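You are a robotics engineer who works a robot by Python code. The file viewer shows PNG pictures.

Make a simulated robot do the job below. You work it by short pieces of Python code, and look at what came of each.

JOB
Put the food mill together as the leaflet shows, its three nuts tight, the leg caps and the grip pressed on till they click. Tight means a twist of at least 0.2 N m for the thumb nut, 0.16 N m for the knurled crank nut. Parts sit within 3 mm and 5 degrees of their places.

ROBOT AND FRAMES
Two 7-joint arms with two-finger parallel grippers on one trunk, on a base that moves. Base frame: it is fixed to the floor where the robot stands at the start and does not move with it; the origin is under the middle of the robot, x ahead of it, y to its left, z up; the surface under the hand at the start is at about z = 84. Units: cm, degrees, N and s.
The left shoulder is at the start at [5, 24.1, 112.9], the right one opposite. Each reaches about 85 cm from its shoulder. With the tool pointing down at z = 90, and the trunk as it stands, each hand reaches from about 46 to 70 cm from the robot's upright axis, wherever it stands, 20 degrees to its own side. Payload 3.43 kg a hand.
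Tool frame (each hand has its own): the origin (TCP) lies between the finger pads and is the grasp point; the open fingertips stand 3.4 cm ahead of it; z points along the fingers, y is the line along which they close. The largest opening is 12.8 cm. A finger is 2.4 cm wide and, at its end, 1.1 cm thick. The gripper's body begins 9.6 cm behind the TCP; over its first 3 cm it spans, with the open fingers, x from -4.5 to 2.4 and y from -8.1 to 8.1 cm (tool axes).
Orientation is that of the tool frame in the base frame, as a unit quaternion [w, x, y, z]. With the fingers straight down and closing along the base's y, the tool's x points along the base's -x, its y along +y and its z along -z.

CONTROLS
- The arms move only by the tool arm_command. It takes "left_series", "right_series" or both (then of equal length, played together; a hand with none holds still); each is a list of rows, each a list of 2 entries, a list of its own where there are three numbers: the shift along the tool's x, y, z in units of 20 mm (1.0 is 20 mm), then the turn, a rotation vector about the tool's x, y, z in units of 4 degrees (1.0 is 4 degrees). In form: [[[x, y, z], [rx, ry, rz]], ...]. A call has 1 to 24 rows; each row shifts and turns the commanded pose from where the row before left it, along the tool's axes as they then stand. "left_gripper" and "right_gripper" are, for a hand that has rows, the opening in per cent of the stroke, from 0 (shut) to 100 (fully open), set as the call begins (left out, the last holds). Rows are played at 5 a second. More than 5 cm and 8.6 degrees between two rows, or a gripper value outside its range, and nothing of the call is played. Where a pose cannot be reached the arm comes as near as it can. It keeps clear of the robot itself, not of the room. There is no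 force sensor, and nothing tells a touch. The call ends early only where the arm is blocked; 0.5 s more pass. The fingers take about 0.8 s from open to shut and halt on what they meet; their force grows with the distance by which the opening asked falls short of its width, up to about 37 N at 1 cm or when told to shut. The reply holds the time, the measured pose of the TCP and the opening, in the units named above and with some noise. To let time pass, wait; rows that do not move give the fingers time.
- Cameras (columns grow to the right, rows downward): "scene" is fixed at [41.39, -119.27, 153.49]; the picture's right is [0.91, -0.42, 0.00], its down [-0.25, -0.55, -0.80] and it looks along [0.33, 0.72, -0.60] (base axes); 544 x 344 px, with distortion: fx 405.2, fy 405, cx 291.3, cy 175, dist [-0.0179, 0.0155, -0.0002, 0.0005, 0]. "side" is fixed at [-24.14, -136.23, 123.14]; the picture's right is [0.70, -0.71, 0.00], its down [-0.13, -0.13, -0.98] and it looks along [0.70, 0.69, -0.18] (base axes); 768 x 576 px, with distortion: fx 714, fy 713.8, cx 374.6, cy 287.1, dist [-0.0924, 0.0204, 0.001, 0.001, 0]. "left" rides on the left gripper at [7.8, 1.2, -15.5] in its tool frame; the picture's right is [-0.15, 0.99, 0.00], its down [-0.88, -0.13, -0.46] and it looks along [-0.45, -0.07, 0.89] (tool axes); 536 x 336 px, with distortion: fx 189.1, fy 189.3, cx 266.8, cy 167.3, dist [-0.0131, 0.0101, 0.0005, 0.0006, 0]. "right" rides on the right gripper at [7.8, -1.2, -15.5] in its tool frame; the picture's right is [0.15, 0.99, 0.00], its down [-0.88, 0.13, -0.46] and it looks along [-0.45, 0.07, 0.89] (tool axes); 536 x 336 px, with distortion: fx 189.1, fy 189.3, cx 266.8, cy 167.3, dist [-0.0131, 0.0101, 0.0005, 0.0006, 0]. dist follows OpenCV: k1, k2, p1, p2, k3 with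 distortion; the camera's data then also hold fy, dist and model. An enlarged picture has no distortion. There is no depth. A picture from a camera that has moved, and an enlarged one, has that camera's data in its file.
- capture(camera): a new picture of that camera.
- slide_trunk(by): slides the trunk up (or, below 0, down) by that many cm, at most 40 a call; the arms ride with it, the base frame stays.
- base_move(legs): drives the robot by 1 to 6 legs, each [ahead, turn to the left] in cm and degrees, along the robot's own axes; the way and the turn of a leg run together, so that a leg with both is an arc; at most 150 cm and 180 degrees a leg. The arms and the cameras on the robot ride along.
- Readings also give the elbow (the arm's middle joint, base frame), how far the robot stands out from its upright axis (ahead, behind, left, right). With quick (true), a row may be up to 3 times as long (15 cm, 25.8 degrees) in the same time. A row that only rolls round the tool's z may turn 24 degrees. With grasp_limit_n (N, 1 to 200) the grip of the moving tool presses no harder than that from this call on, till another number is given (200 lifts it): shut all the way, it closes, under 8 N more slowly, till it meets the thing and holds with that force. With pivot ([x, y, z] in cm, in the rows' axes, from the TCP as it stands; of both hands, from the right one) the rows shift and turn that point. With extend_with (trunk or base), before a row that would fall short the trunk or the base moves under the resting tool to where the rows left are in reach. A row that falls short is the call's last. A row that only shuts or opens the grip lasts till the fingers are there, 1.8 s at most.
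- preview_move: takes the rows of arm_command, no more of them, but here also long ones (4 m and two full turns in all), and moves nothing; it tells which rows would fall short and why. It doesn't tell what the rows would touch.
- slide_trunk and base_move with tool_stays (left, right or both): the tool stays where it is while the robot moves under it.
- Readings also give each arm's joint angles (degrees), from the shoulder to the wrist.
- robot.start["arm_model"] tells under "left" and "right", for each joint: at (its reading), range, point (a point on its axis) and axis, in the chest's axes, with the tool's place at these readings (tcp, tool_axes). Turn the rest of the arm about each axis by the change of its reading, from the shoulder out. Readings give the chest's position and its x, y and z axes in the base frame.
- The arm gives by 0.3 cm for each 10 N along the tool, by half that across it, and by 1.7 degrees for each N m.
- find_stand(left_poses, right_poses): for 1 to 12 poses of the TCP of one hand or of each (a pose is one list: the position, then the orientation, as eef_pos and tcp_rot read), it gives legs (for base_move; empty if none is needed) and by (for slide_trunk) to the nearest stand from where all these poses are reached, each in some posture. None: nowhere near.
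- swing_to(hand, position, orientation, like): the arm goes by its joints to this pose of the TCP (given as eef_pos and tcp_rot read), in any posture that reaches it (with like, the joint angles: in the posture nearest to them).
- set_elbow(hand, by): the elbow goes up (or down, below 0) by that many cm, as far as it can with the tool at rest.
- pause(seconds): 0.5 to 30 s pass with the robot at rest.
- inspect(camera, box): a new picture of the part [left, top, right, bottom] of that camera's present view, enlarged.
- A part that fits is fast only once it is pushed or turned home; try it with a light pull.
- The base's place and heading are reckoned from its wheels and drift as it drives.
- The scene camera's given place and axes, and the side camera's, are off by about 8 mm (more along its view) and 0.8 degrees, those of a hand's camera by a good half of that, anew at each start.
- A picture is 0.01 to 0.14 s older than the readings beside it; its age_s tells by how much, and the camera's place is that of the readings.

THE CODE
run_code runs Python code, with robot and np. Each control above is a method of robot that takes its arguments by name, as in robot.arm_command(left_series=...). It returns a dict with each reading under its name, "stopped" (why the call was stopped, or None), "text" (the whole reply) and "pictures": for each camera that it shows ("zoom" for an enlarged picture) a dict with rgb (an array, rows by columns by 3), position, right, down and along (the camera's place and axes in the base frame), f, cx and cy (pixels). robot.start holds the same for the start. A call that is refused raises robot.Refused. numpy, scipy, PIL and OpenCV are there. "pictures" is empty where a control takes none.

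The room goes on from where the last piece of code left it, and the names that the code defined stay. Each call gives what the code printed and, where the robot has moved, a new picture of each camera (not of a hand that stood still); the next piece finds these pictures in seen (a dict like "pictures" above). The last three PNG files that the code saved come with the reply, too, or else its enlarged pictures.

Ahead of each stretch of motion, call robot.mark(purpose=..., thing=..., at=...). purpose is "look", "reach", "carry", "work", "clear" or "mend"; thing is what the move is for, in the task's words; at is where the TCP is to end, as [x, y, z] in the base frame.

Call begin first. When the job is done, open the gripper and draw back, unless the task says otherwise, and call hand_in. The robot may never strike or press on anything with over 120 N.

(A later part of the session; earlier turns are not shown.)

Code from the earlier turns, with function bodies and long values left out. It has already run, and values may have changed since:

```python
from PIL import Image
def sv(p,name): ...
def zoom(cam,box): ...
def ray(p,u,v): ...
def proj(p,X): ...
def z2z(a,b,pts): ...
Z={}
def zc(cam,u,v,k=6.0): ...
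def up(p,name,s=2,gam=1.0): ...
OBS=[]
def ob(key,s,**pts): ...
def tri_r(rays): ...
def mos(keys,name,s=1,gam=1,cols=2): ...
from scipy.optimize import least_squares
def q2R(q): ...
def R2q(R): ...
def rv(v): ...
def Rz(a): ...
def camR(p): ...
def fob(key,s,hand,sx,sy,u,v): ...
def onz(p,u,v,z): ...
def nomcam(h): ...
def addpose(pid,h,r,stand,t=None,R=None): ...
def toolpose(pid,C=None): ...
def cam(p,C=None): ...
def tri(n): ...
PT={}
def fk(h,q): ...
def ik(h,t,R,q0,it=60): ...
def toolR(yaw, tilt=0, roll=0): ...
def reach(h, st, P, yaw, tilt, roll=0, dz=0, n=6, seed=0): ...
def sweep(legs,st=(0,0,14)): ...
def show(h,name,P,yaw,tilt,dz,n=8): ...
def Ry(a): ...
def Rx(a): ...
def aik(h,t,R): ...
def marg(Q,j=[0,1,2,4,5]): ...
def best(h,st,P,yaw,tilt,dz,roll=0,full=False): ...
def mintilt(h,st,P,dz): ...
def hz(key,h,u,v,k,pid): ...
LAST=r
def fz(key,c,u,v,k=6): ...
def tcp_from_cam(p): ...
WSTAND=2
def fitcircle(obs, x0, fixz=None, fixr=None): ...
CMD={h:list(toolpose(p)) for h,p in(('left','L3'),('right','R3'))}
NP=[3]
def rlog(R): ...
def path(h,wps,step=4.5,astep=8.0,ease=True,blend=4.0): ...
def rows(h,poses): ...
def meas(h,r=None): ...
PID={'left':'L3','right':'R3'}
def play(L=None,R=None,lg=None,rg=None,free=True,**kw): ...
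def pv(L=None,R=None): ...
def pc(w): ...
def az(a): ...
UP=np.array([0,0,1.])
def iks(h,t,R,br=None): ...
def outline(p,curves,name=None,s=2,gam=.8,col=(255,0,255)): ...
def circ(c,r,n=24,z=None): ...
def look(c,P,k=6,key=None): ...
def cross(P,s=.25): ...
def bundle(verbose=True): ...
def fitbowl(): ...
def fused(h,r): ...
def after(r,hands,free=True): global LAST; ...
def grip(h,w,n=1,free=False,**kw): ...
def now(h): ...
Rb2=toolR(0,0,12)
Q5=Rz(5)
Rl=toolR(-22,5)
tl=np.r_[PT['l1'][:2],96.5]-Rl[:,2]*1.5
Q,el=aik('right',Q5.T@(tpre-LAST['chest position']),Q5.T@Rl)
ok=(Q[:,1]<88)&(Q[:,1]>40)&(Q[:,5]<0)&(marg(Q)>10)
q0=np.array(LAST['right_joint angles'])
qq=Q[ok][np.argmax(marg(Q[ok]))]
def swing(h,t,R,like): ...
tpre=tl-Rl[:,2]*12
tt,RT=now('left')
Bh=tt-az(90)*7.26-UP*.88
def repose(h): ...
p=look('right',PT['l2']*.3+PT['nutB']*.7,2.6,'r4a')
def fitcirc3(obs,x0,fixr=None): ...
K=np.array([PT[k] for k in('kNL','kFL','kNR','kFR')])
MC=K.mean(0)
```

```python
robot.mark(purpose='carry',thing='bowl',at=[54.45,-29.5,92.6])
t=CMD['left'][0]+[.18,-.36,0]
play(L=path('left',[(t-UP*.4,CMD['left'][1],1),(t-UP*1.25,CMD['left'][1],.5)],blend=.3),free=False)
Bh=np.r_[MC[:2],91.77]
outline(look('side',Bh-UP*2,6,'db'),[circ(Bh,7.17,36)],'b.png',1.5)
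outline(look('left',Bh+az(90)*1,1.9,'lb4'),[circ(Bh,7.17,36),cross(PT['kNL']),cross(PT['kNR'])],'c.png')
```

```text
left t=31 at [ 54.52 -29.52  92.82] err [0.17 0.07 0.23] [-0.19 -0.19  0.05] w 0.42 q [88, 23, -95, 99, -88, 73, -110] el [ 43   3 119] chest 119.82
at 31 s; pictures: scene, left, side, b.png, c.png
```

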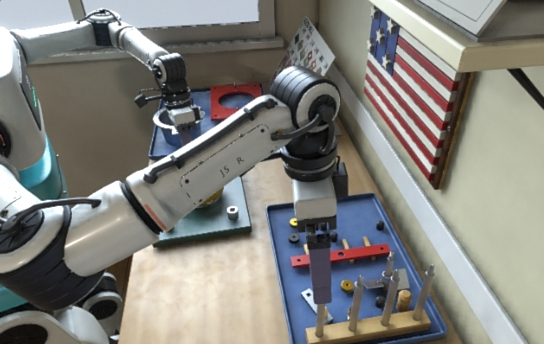

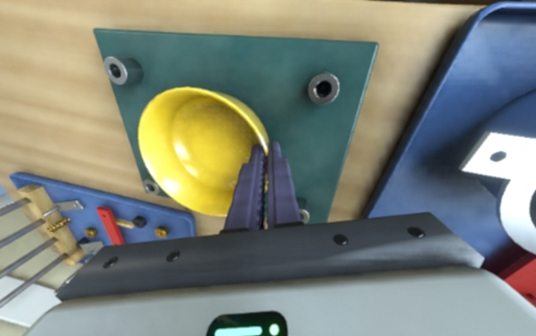

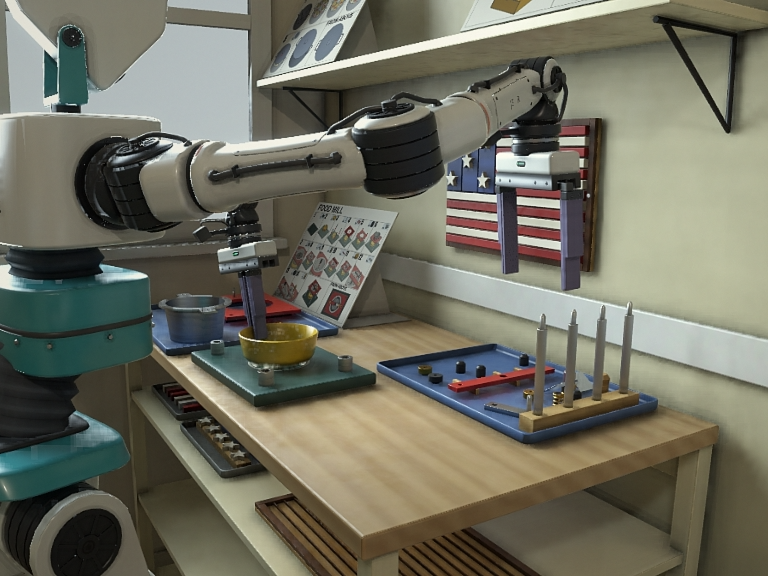

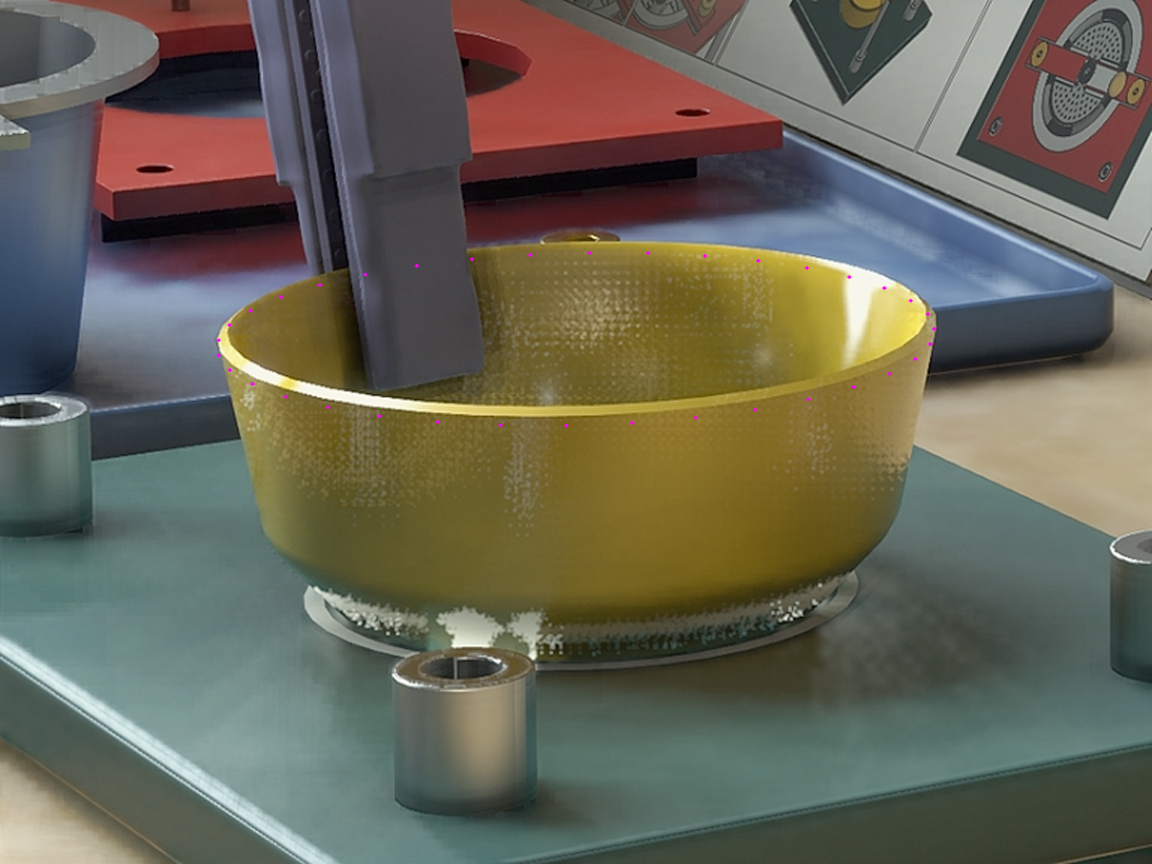

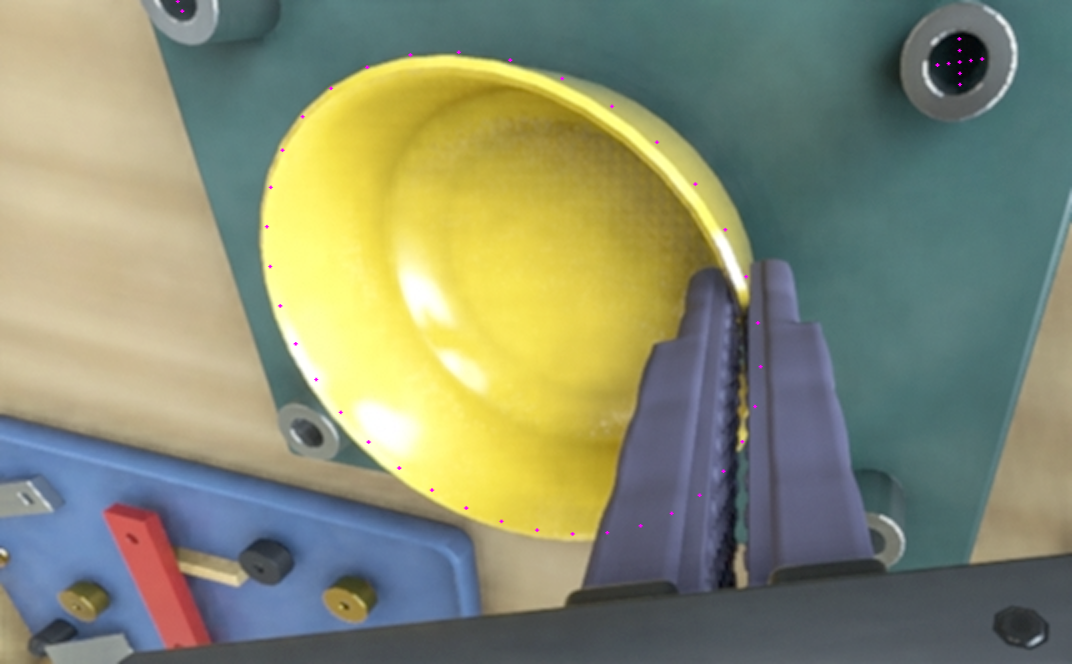

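```python
print(fitcirc3([('db',1.5,[(217,337),(937,319),(590,242),(570,414),(300,281),(800,256),(330,400),(800,391)]),('lb4',2,[(440,55),(260,240),(352,440),(560,539),(322,99),(552,83),(672,169)])],np.r_[Bh,7.17]))
ob('r4a',2,nutB=(588,296),nutC=(1003,121),barN=(822,111),barC=(762,323),csq=(604,106),cpin=(470,178),l1=(360,269),l2=(352,464),cap4=(470,403),grip=(433,505),cap1=(1006,300),cap2=(903,329))
bundle(False)
robot.mark(purpose='clear',thing='bowl',at=[60,0,110])
grip('left',3.2)
t=CMD['left'][0]
tl=np.r_[PT['l1'][:2],96.5]-Rl[:,2]*1.5
play(L=path('left',[(t-Rb2[:,2]*9,Rb2,3.5),([60,0,110],toolR(25,0))]))
robot.mark(purpose='reach',thing='leg',at=tl.tolist())
play(R=path('right',[(tl,Rl,3.5)]),rg=pc(3.5))
L1=PT['l1']
outline(look('right',np.r_[L1[:2],97],3,'r5'),[circ(L1,.62,16,z) for z in(99.8,87.3)]+[cross(L1,.1)],'a.png')
outline(look('side',np.r_[L1[:2],93],5,'d5'),[circ(L1,.62,8,z) for z in(99.8,87.3)]+[cross(L1,.1)],'b.png',1.5)
```

```text
(array([ 54.15, -36.56,  91.98,   7.16]), array([-0.08, -0.3 ]), np.float64(0.0769940264856149))
left t=32 at [ 54.41 -29.64  92.6 ] err [ 0.06 -0.04  0.01] [ 0.16 -0.36  0.08] w 3.2 q [88, 23, -96, 99, -89, 73, -109] el [ 43   3 119] chest 119.8 
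left t=34 at [ 59.97  -0.02 109.92] err [-0.03 -0.02 -0.08] [ 0.09 -0.06  0.  ] w 3.2 q [106, 48, -89, 84, -81, 104, -123] el [ 34  13 126] chest 120.09 
right t=36 at [ 63.23 -84.85  97.97] err [-0.03 -0.11 -0.02] [ 0.12  0.23 -0.08] w 3.5 q [96, 75, -96, 78, 89, -87, 30] el [ 31 -86 121] chest 120.09
at 36 s; pictures: scene, right, left, side, a.png, b.png
```

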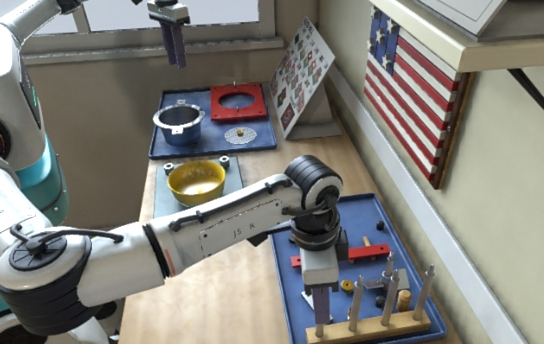

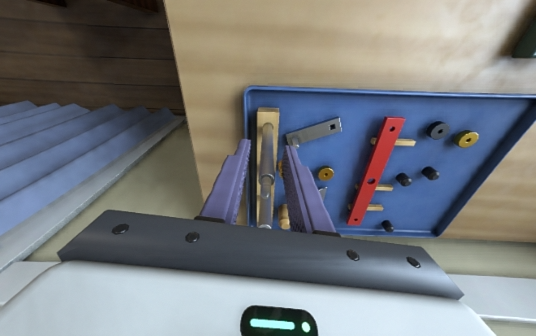

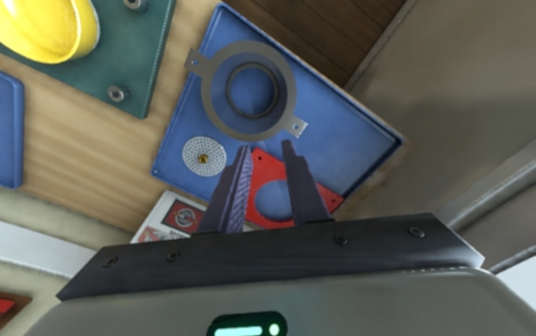

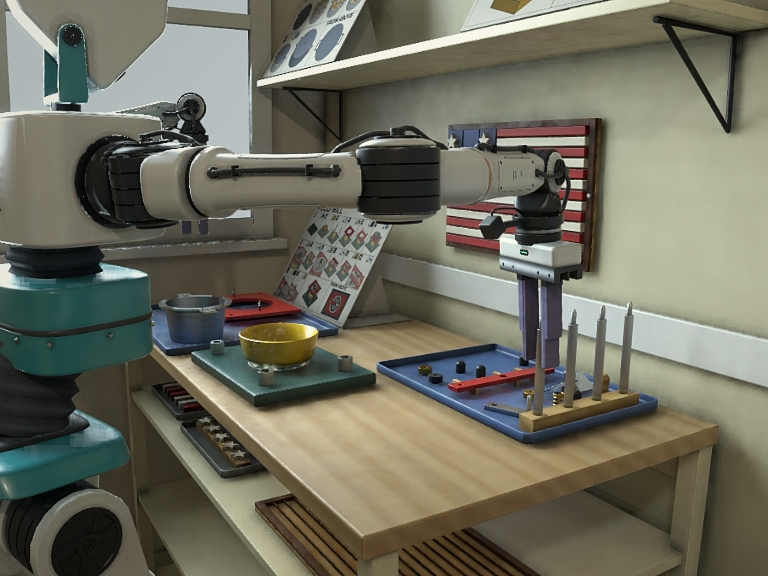

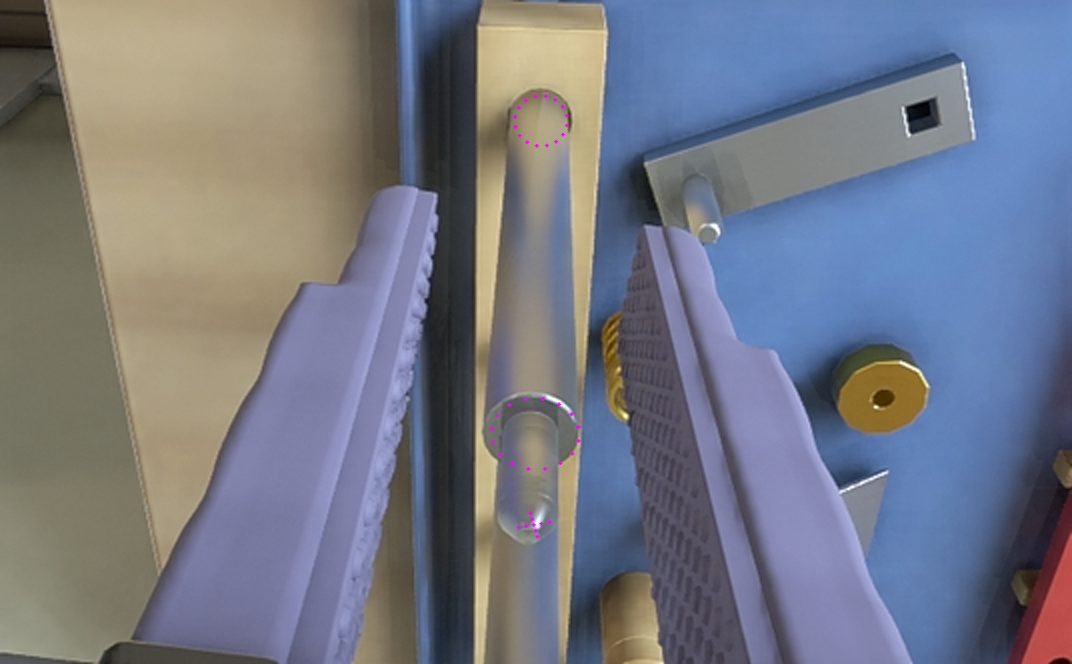

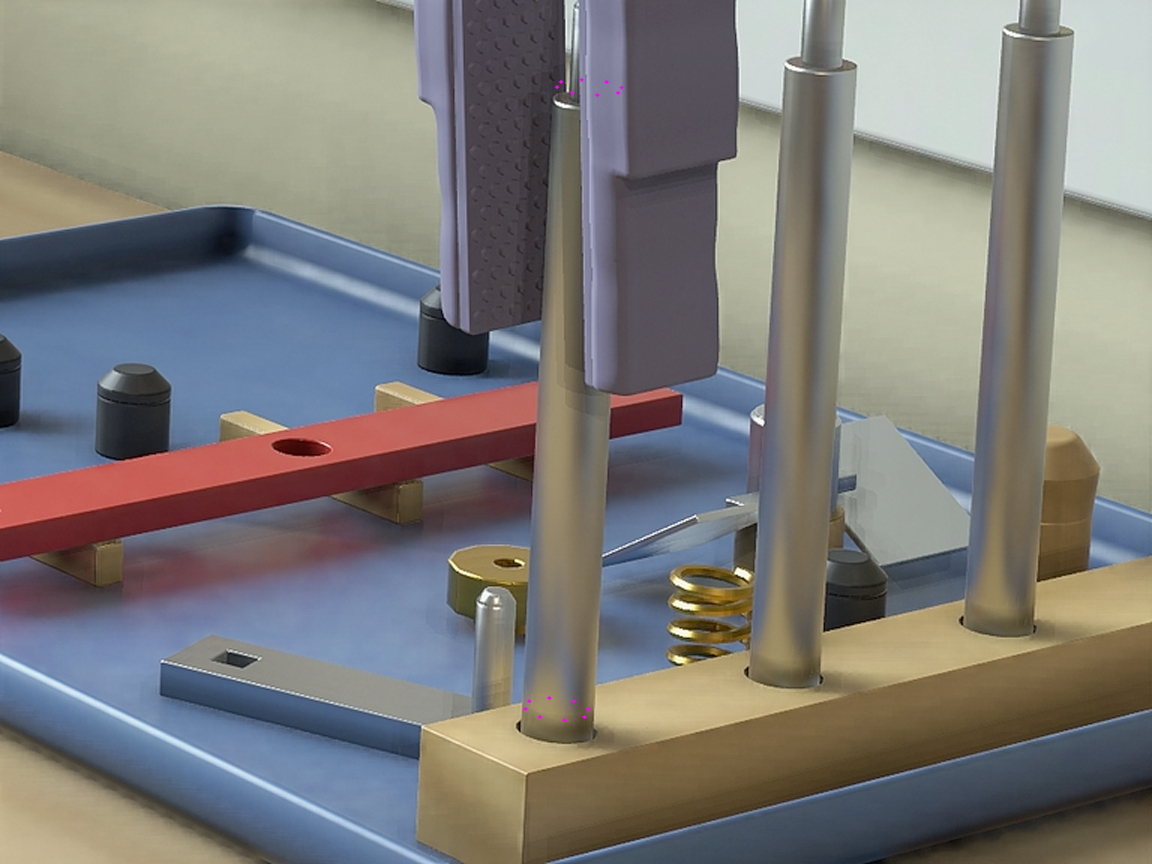

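```python
ob('r5',2,nutB=(883,398),csq=(922,116),cpin=(709,232),l1=(527,527)); bundle(False)
grip('right',0)
def rel(h,P): t,R=now(h); return R.T@(np.array(P)-t)
def ab(h,p): t,R=now(h); return t+R@np.array(p)
def pose_for(R,p,P): return np.array(P)-R@np.array(p)
bot=rel('right',np.r_[PT['l1'][:2],84.5]); print(bot)
Rp=toolR(5,5); S_=PT['kNL']
th=pose_for(Rp,bot,S_+UP*.8)
robot.mark(purpose='carry',thing='leg',at=(th-UP*3.2).tolist())
t=CMD['right'][0]
play(R=path('right',[(t+UP*3.5,Rl,1.5),(t+UP*9,Rl,3.5),(th+UP*6+[-2,-8,0],Rp),(th+UP*4,Rp,3),(th,Rp,2)],blend=3))
def legview(S_,k1=6,k2=6):
    B=ab('right',bot); print('bottom',B,'socket',S_)
    cs=[circ(S_,1.3,24),circ(B,.7,12)]
    outline(look('right',S_+UP*.5,k1,'hv'),cs,'a.png')
    a=outline(look('side',S_+UP*1,k2,'dv'),cs,None,2)[300:850,450:1100]
    b=outline(look('scene',S_+UP*1,k2,'sv_'),cs,None,2)[70:620,220:870]
    Image.fromarray(np.hstack([a,b])).save('b.png')
legview(S_)
```

```text
right t=36 at [ 63.22 -84.77  98.01] err [-0.02  0.02  0.03] [-0.06 -0.22 -0.03] w 1.33 q [97, 75, -96, 78, 89, -86, 30] el [ 31 -86 121] chest 120.09 
[ 1.04  0.01 13.48]
right t=41 at [ 48.81 -24.26 103.02] err [-0.04  0.09 -0.13] [-0.09  0.02  0.14] w 1.33 q [106, 2, -94, 96, 101, -86, 92] el [ 49 -55 129] chest 119.97 
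bottom [ 48.94 -24.26  89.51] socket [ 48.99 -24.32  88.84]
at 41 s; pictures: scene, right, side, a.png, b.png
```

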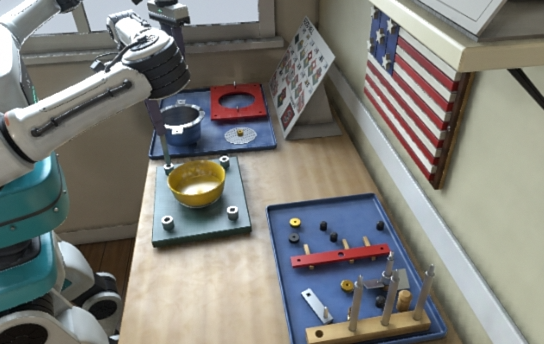

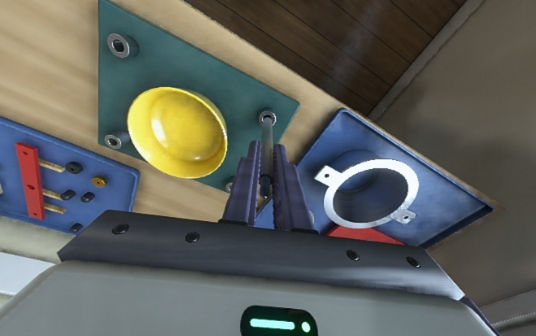

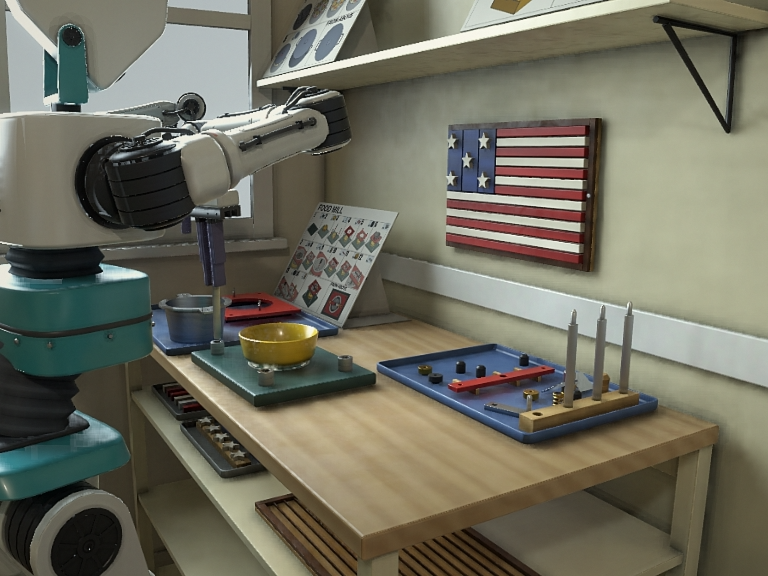

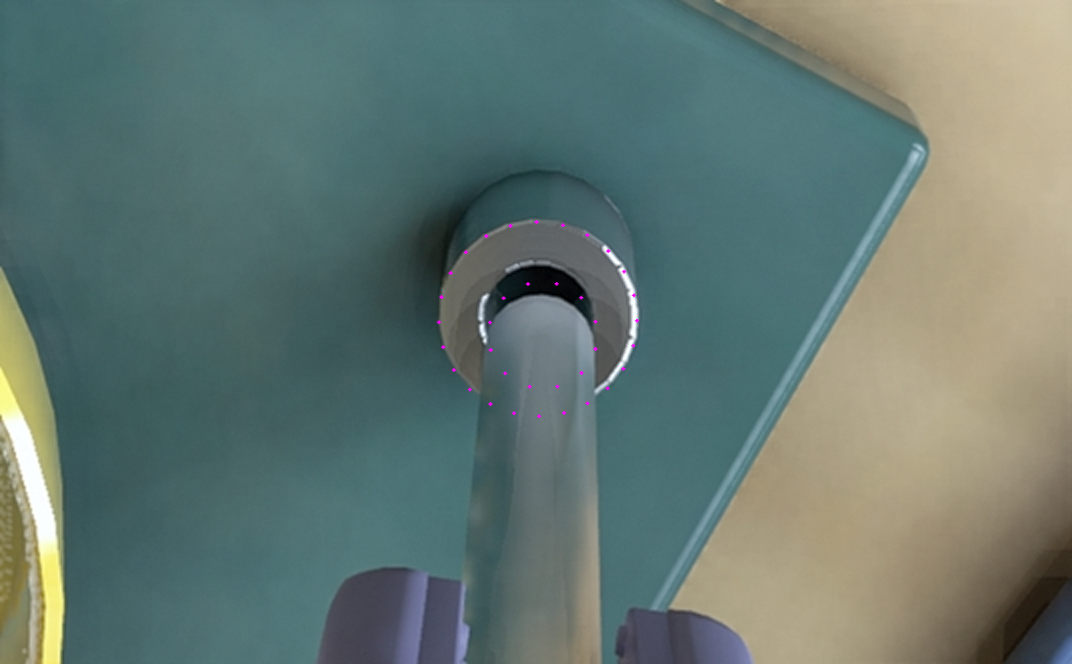

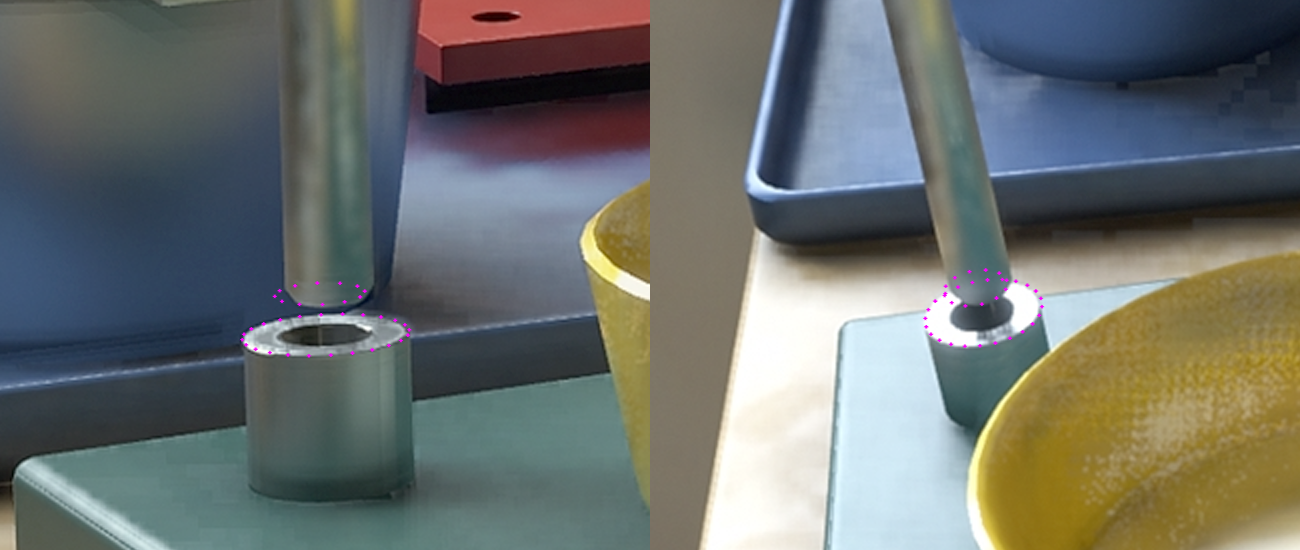

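```python
ob('hv',2,kNL=(539,318)); Z['hv1']=Z['hv']; OBS[-1]=('kNL','hv1')+OBS[-1][2:]
t,R=CMD['right']
robot.mark(purpose='work',thing='leg',at=(t-UP*3.1).tolist())
play(R=path('right',[(t-UP*1.2,R,.5),(t-UP*3.3,R,.8)],blend=0),free=False)
print(ab('right',bot))
```

```text
right t=43 at [ 48.81 -24.3   99.99] err [-0.02  0.02  0.19] [-0.28  0.23  0.01] w 1.33 q [103, 2, -96, 96, 98, -84, 93] el [ 49 -54 127] chest 120.08 
[ 48.89 -24.35  86.47]
at 43 s; pictures: scene, right, side
```

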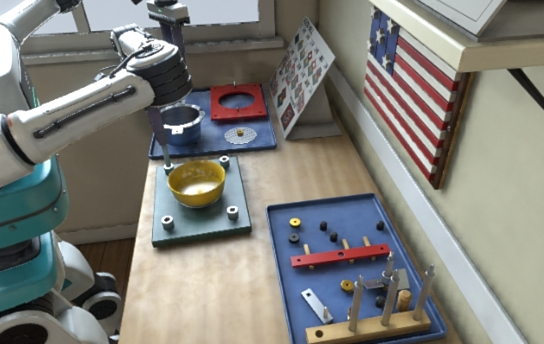

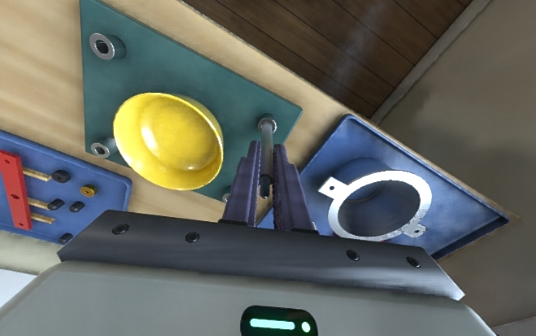

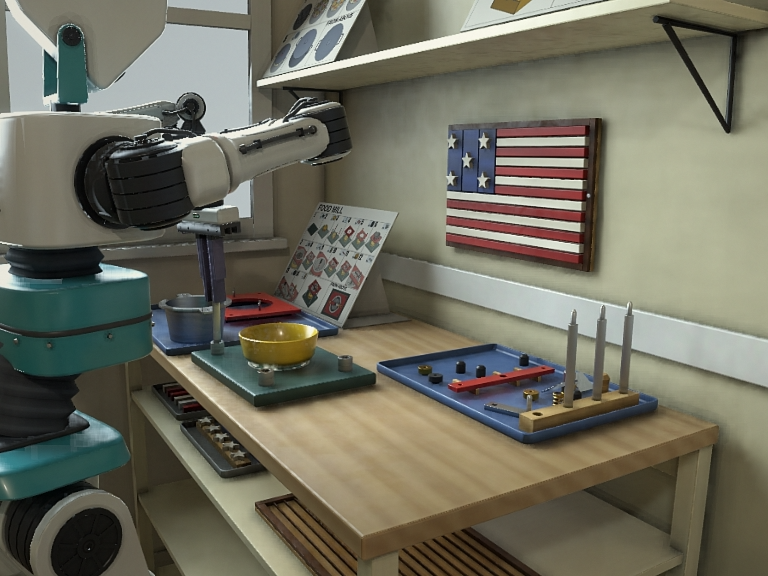

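```python
for S_,tl_ in(('kNR',5),('kFR',15),('kFL',30)):
    for y in(0,30,60,90): 
        R=toolR(y,tl_); print(S_,y,iks('right',np.r_[PT[S_][:2],100.]-R[:,2]*1.5,R,-1))
for n,tl_ in(('l2',5),('l3',15),('l4',30)):
    R=toolR(-24,tl_); print(n,iks('right',np.r_[PT[n][:2],96.5]-R[:,2]*1.5,R,-1),iks('right',np.r_[PT[n][:2],106]-R[:,2]*1.5,R,-1))
def toleg(n,tilt):
    global Rl,tl
    Rl=toolR(-22,tilt); tl=np.r_[PT[n][:2],96.5]-Rl[:,2]*1.5
    t,R=CMD['right']
    robot.mark(purpose='clear',thing='leg',at=(t+UP*9).tolist())
    grip('right',3.5)
    robot.mark(purpose='reach',thing='leg',at=tl.tolist())
    b=-az(-18)*5
    play(R=path('right',[(t+UP*10,R,3.5),(tl+b+UP*10.5+[0,6,0],Rl),(tl+b*.5+UP*4,Rl,3.5),(tl,Rl,2.5)],blend=3.5))
    L1=PT[n]
    outline(look('right',np.r_[L1[:2],96],3,'rg_'+n),[circ(L1,.7,16,z) for z in(99.55,86.9)]+[cross(L1,.1)],'a.png',1.5)
toleg('l2',5)
```

```text
kNR 0 (37, array([ 117.,   42., -106.,  135.,  101.,  -78.,   95.]), array([ 42., -75., 131.]))
kNR 30 (39, array([ 119.,   44., -108.,  136.,  102.,  -75.,   63.]), array([ 42., -76., 131.]))
kNR 60 (37, array([ 120.,   45., -110.,  135.,  104.,  -73.,   30.]), array([ 41., -77., 131.]))
kNR 90 (38, array([ 113.,   47., -104.,  133.,  104.,  -77.,   -2.]), array([ 41., -77., 129.]))
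kFR 0 (36, array([ 111.,   46., -106.,  117.,   88.,  -79.,   76.]), array([ 42., -77., 128.]))
kFR 30 (41, array([ 108.,   52., -103.,  116.,   91.,  -74.,   40.]), array([ 41., -79., 126.]))
kFR 60 (41, array([103.,  54., -98., 112.,  97., -74.,   2.]), array([ 40., -80., 124.]))
kFR 90 (40, array([ 109.,   51., -107.,  104.,  110.,  -73.,  -36.]), array([ 41., -79., 126.]))
kFL 0 (30, array([ 102.,    7., -100.,   94.,   71.,  -82.,   95.]), array([ 49., -57., 126.]))
kFL 30 (43, array([ 95.,  20., -93., 101.,  68., -72.,  61.]), array([ 49., -64., 123.]))
kFL 60 (49, array([ 93.,  26., -91.,  97.,  84., -61.,  18.]), array([ 48., -67., 122.]))
kFL 90 (47, array([ 94.,  24., -92.,  83., 108., -63., -30.]), array([ 49., -66., 122.]))
l2 (34, array([ 103.,   61., -111.,   55.,   99.,  -81.,   22.]), array([ 38., -82., 123.])) (33, array([ 114.,   12.,  112.,   50., -123.,  -82.,  -27.]), array([ 47., -63., 132.]))
l3 (42, array([  96.,   56., -102.,   46.,   92.,  -73.,   20.]), array([ 40., -81., 122.])) (37, array([ 109.,   14.,  108.,   41., -113.,  -76.,  -24.]), array([ 48., -65., 129.]))
l4 (55, array([ 89.,  56., -92.,  47.,  80., -59.,  24.]), array([ 40., -80., 120.])) (47, array([103.,  54., -99.,  44.,  84., -68.,  20.]), array([ 40., -80., 124.]))
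right t=44 at [ 48.76 -24.27  99.73] err [-0.07  0.05 -0.07] [0.11 0.04 0.03] w 3.53 q [103, 2, -96, 97, 97, -83, 94] el [ 49 -54 127] chest 120.05 
right t=49 at [ 69.27 -86.38  97.99] err [ 0.02 -0.02 -0.  ] [0.2  0.05 0.18] w 3.53 q [96, 62, -97, 55, 92, -85, 20] el [ 37 -83 121] chest 119.86
at 49 s; pictures: scene, right, side, a.png
```

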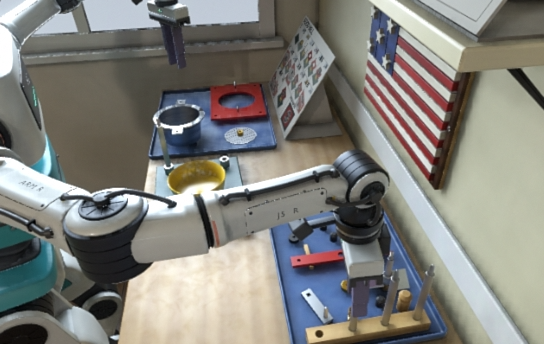

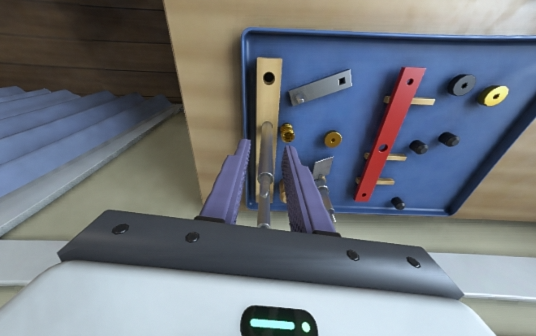

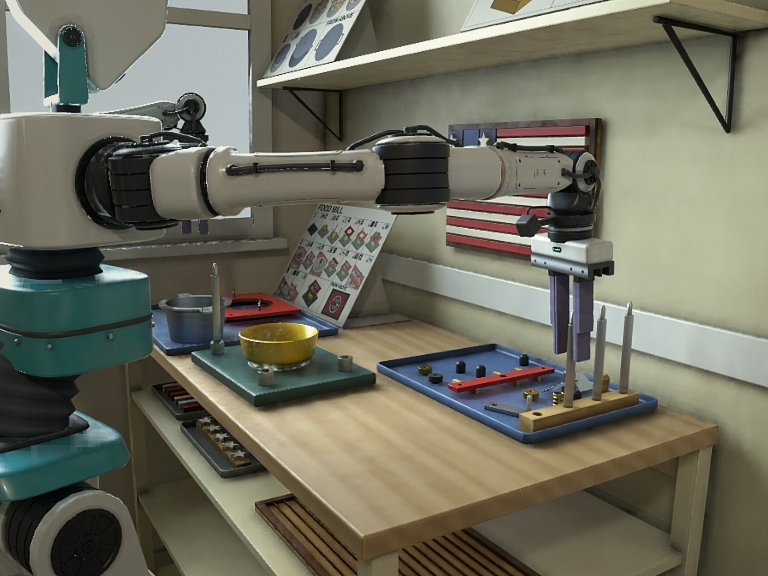

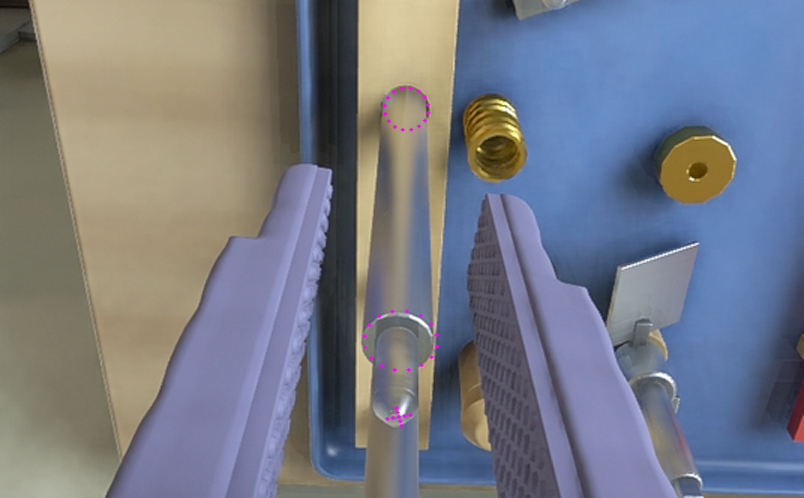

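```python
def carryleg(n,S,yaw,tilt,via=None):
    global bot,S_
    grip('right',0)
    bot=rel('right',np.r_[PT[n][:2],84.5]); bot[1]=0; print(bot)
    Rp=toolR(yaw,tilt); S_=PT[S]
    th=pose_for(Rp,bot,S_+UP*.75)
    robot.mark(purpose='carry',thing='leg',at=(th-UP*3.1).tolist())
    t,R=CMD['right']
    w=[(t+UP*3.5,R,1.5)]+(via(t,R,th,Rp) if via else [(t+UP*8,R,3.5),(th+UP*3.5,Rp),(th,Rp,2)])
    play(R=path('right',w,blend=3))
    legview(S_)
def legview(S_):
    B=ab('right',bot); print('bottom',B,'socket',S_)
    cs=[circ(S_,1.3,24),circ(B,.7,12)]
    k='hv%d'%NP[0]
    c=outline(look('right',S_+UP*.5,6,k),cs,None,2)[57:607,286:786]
    a=outline(look('side',S_+UP*1,6,'dv'),cs,None,2)[300:850,568:968]
    b=outline(look('scene',S_+UP*1,6,'sv_'),cs,None,2)[70:620,344:744]
    Image.fromarray(np.hstack([c,a,b])).save('b.png')
carryleg('l2','kNR',10,5)
```

```text
right t=50 at [ 69.25 -86.46  98.04] err [-0.01 -0.1   0.04] [ 0.07 -0.04  0.14] w 1.31 q [96, 62, -97, 55, 92, -85, 20] el [ 38 -83 122] chest 119.86 
[ 1.08  0.   13.49]
right t=53 at [ 44.23 -45.36 102.92] err [-0.02  0.08 -0.17] [ 0.09  0.12 -0.01] w 1.3 q [108, 44, -93, 135, 101, -87, 86] el [ 43 -76 127] chest 119.9 
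bottom [ 44.3  -45.32  89.39] socket [ 44.34 -45.42  88.8 ]
at 53 s; pictures: scene, right, side, b.png
```

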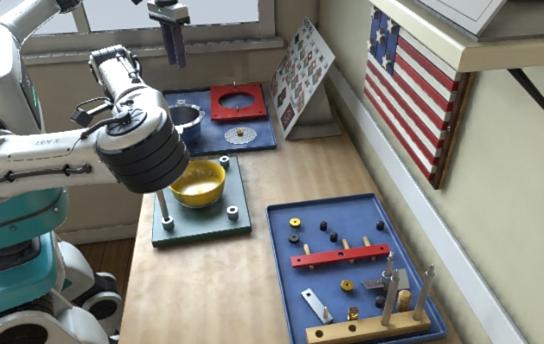

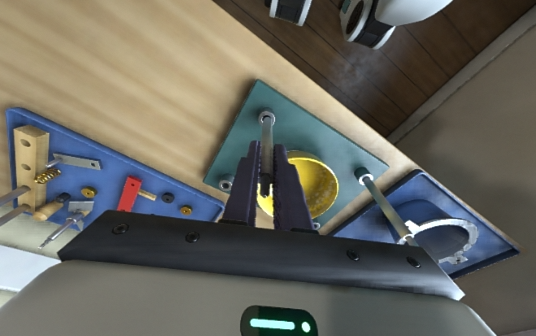

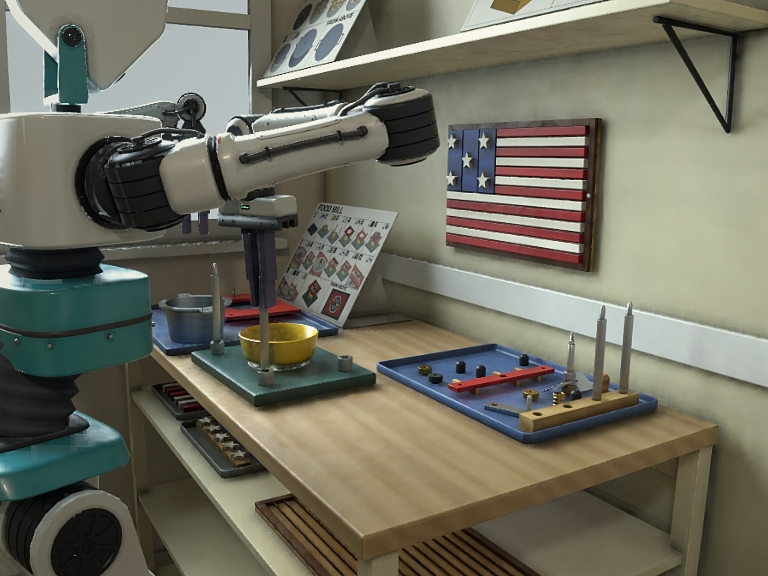

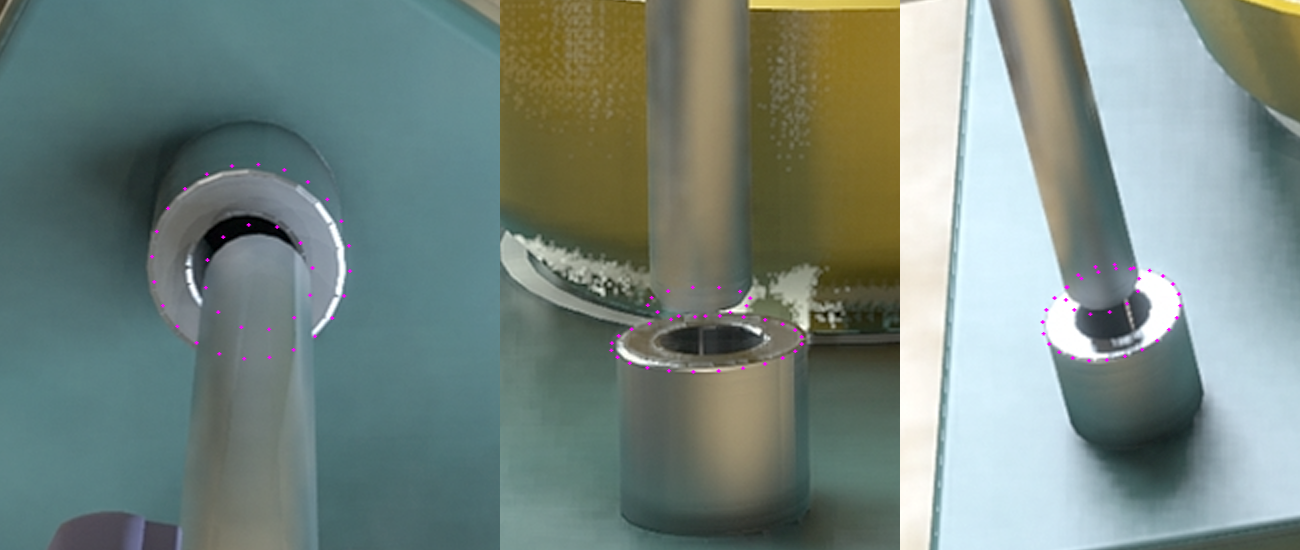

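```python
def seatleg(d):
    t,R=CMD['right']; B=ab('right',bot); t=t+np.r_[d,0]; dn=B[2]-86.47+.25
    robot.mark(purpose='work',thing='leg',at=(t-UP*dn).tolist())
    play(R=path('right',[(t-UP*.2,R,.3),(t-UP*1.2,R,.5),(t-UP*dn,R,.8)],blend=0,ease=False),free=False)
    print(ab('right',bot)); return ab('right',bot)[2]<86.7
if seatleg([.1,-.09]): toleg('l3',15)
```

```text
right t=55 at [ 44.2  -45.51 100.01] err [-0.14 -0.01  0.15] [-0.2  -0.08 -0.04] w 1.3 q [104, 44, -96, 136, 95, -85, 87] el [ 44 -76 125] chest 119.94 
[ 44.3  -45.53  86.47]
right t=56 at [ 44.21 -45.42  99.74] err [-0.12  0.08 -0.11] [-0.22 -0.08 -0.  ] w 3.51 q [104, 44, -96, 136, 94, -85, 87] el [ 44 -76 125] chest 119.92 
right t=60 at [ 74.94 -87.88  98.02] err [-0.06 -0.05  0.07] [-0.19  0.05  0.22] w 3.51 q [93, 57, -95, 47, 88, -75, 17] el [ 40 -81 121] chest 120.09
at 60 s; pictures: scene, right, side, a.png
```

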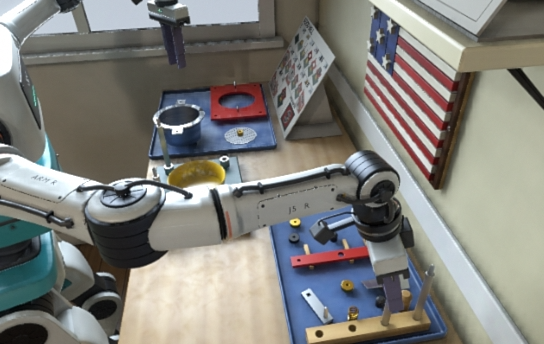

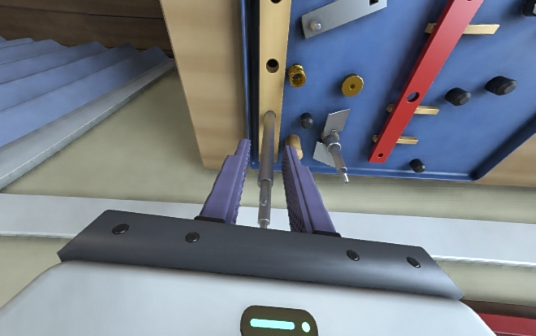

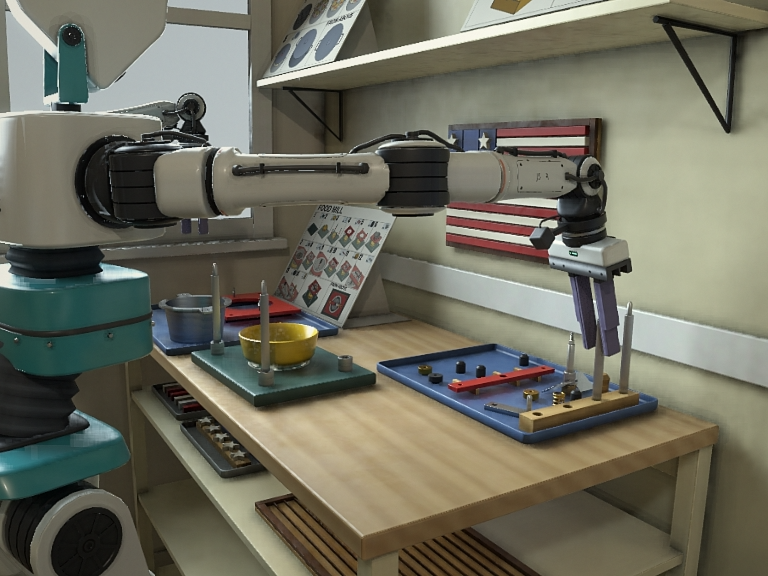

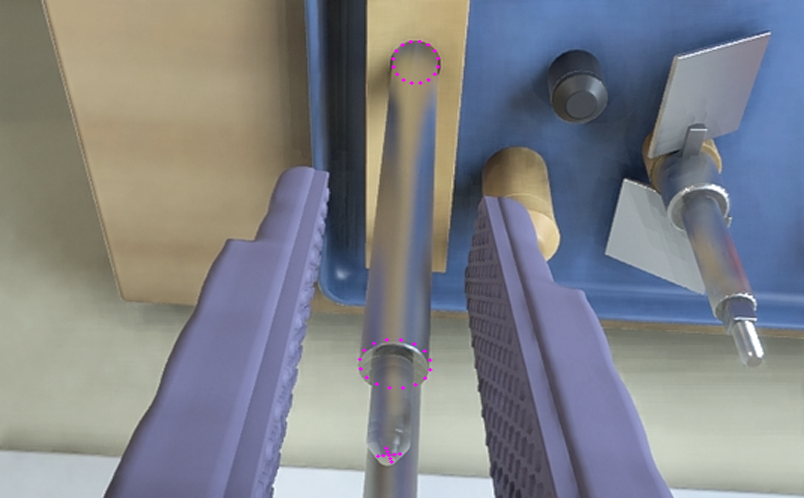

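```python
carryleg('l3','kFL',15,15,via=lambda t,R,th,Rp:[(t+UP*9,R,3.5),(th+UP*4.5+[2,-5,0],Rp),(th+UP*2.5,Rp,3),(th,Rp,2)])
```

```text
right t=61 at [ 74.93 -87.86  98.04] err [-0.04 -0.02  0.06] [-0.14 -0.03  0.17] w 1.29 q [93, 57, -95, 47, 88, -75, 17] el [ 39 -81 121] chest 120.09 
[ 3.1   0.   13.18]
right t=65 at [ 63.51 -27.47 103.02] err [ 0.1   0.22 -0.1 ] [-0.28 -0.01 -0.02] w 1.28 q [102, 9, -95, 82, 88, -82, 64] el [ 49 -58 126] chest 119.85 
bottom [ 63.91 -27.42  89.49] socket [ 63.81 -27.58  88.83]
at 65 s; pictures: scene, right, side, b.png
```

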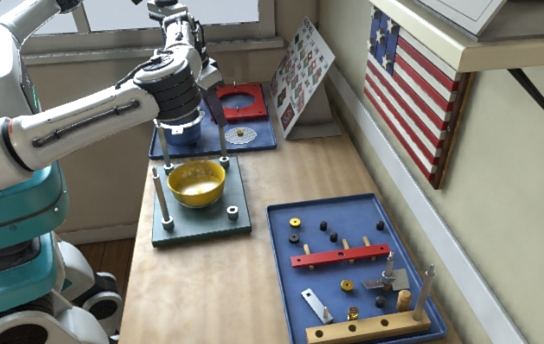

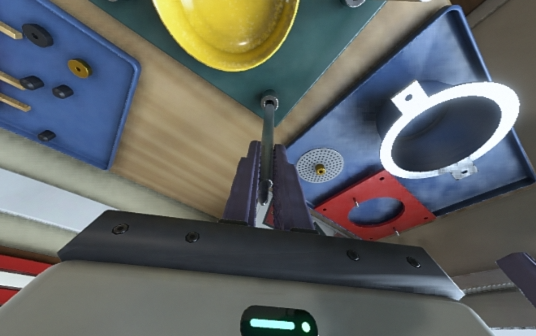

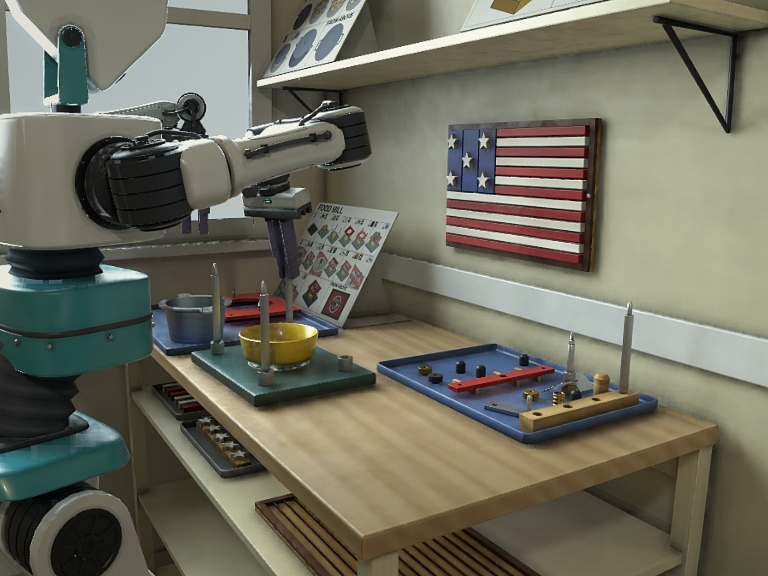

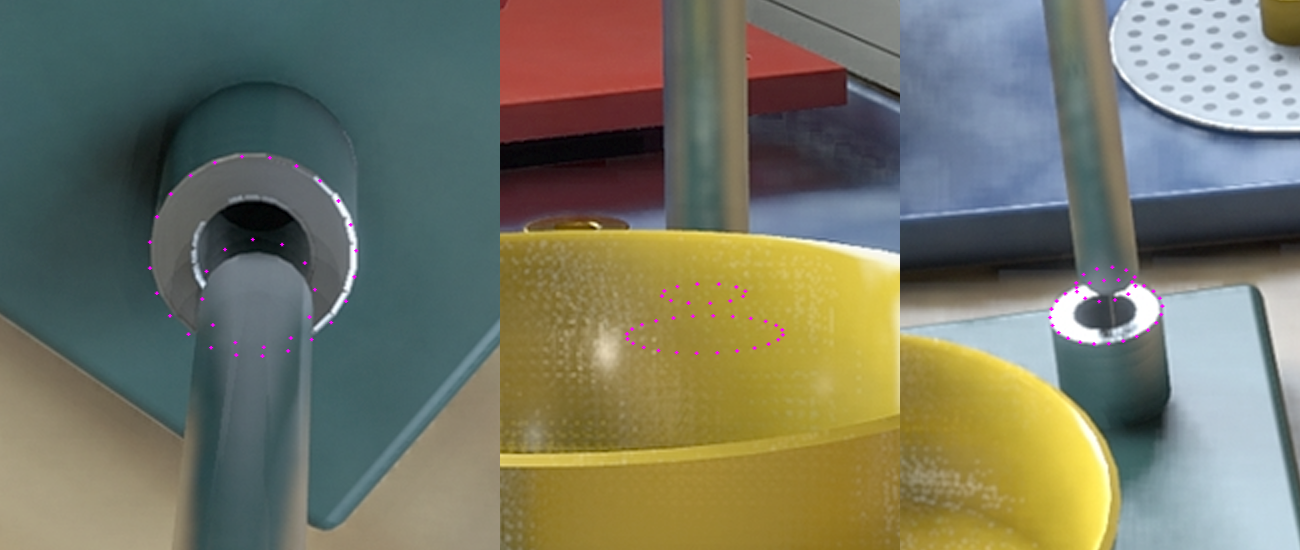

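```python
if seatleg([-.12,-.13]): toleg('l4',30)
```

```text
right t=67 at [ 63.25 -27.8  100.07] err [-0.07 -0.07  0.26] [-0.01 -0.14 -0.05] w 1.28 q [99, 10, -96, 84, 85, -80, 66] el [ 50 -58 124] chest 119.86 
[ 63.69 -27.72  86.53]
right t=67 at [ 63.26 -27.73  99.87] err [-0.06 -0.    0.05] [-0.02 -0.12  0.01] w 3.46 q [99, 10, -96, 84, 85, -80, 66] el [ 50 -58 124] chest 119.85 
right t=72 at [ 80.49 -89.31  97.71] err [-0.06 -0.01 -0.09] [0.09 0.09 0.05] w 3.46 q [90, 56, -95, 47, 83, -58, 21] el [ 40 -81 120] chest 120.07
at 72 s; pictures: scene, right, side, a.png
```

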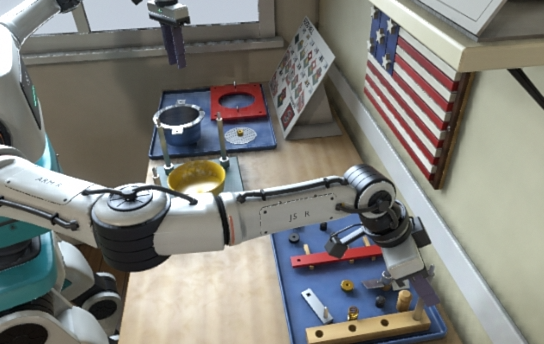

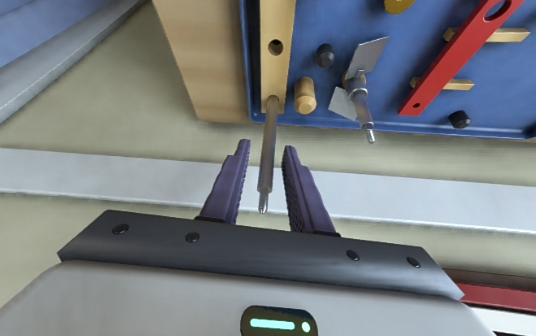

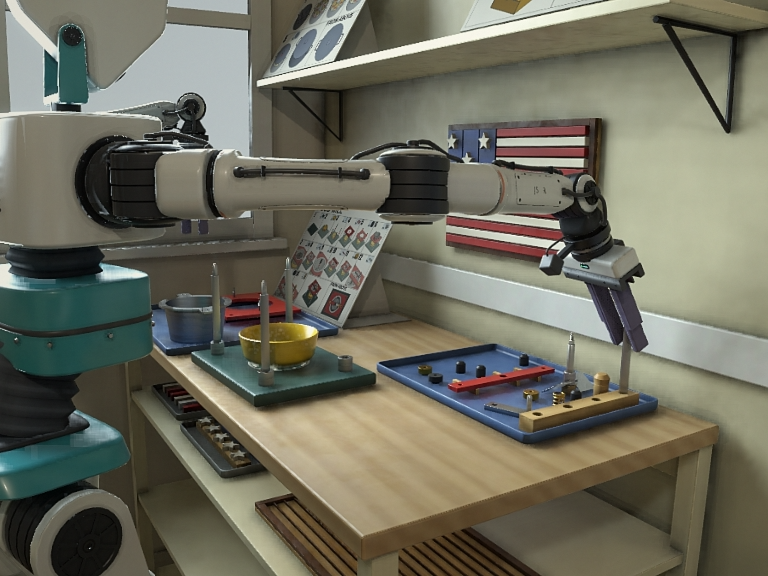

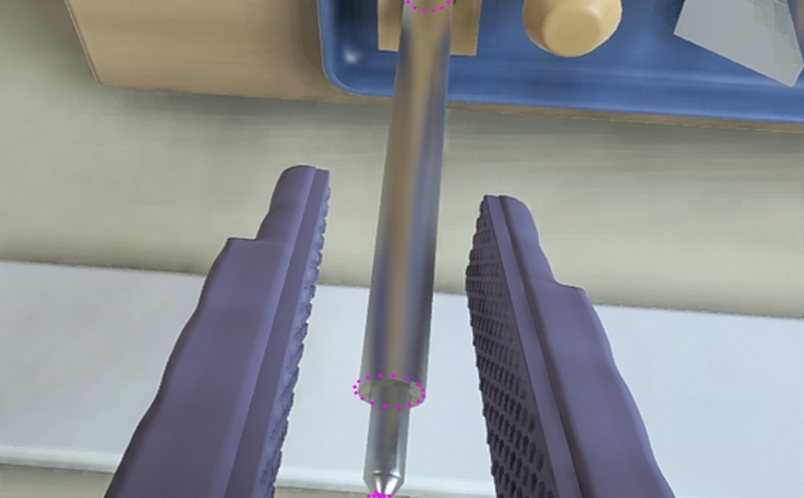

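```python
carryleg('l4','kFR',45,30,via=lambda t,R,th,Rp:[(t+UP*9+[-2,0,0],R,3.5),(th+UP*4.5+[1,-4,0],Rp),(th+UP*2.5,Rp,3),(th,Rp,2)])
```

```text
right t=73 at [ 80.51 -89.26  97.72] err [-0.02  0.04 -0.04] [ 0.05 -0.07  0.09] w 1.26 q [90, 56, -95, 47, 83, -58, 21] el [ 40 -81 120] chest 120.07 
[ 5.92  0.   11.85]
right t=77 at [ 58.58 -49.29 102.88] err [-0.05 -0.05  0.07] [-0.12 -0.22 -0.21] w 1.26 q [101, 66, -96, 126, 85, -62, 23] el [ 35 -84 123] chest 120.25 
bottom [ 59.2  -48.75  89.66] socket [ 59.19 -48.68  88.84]
at 77 s; pictures: scene, right, side, b.png
```

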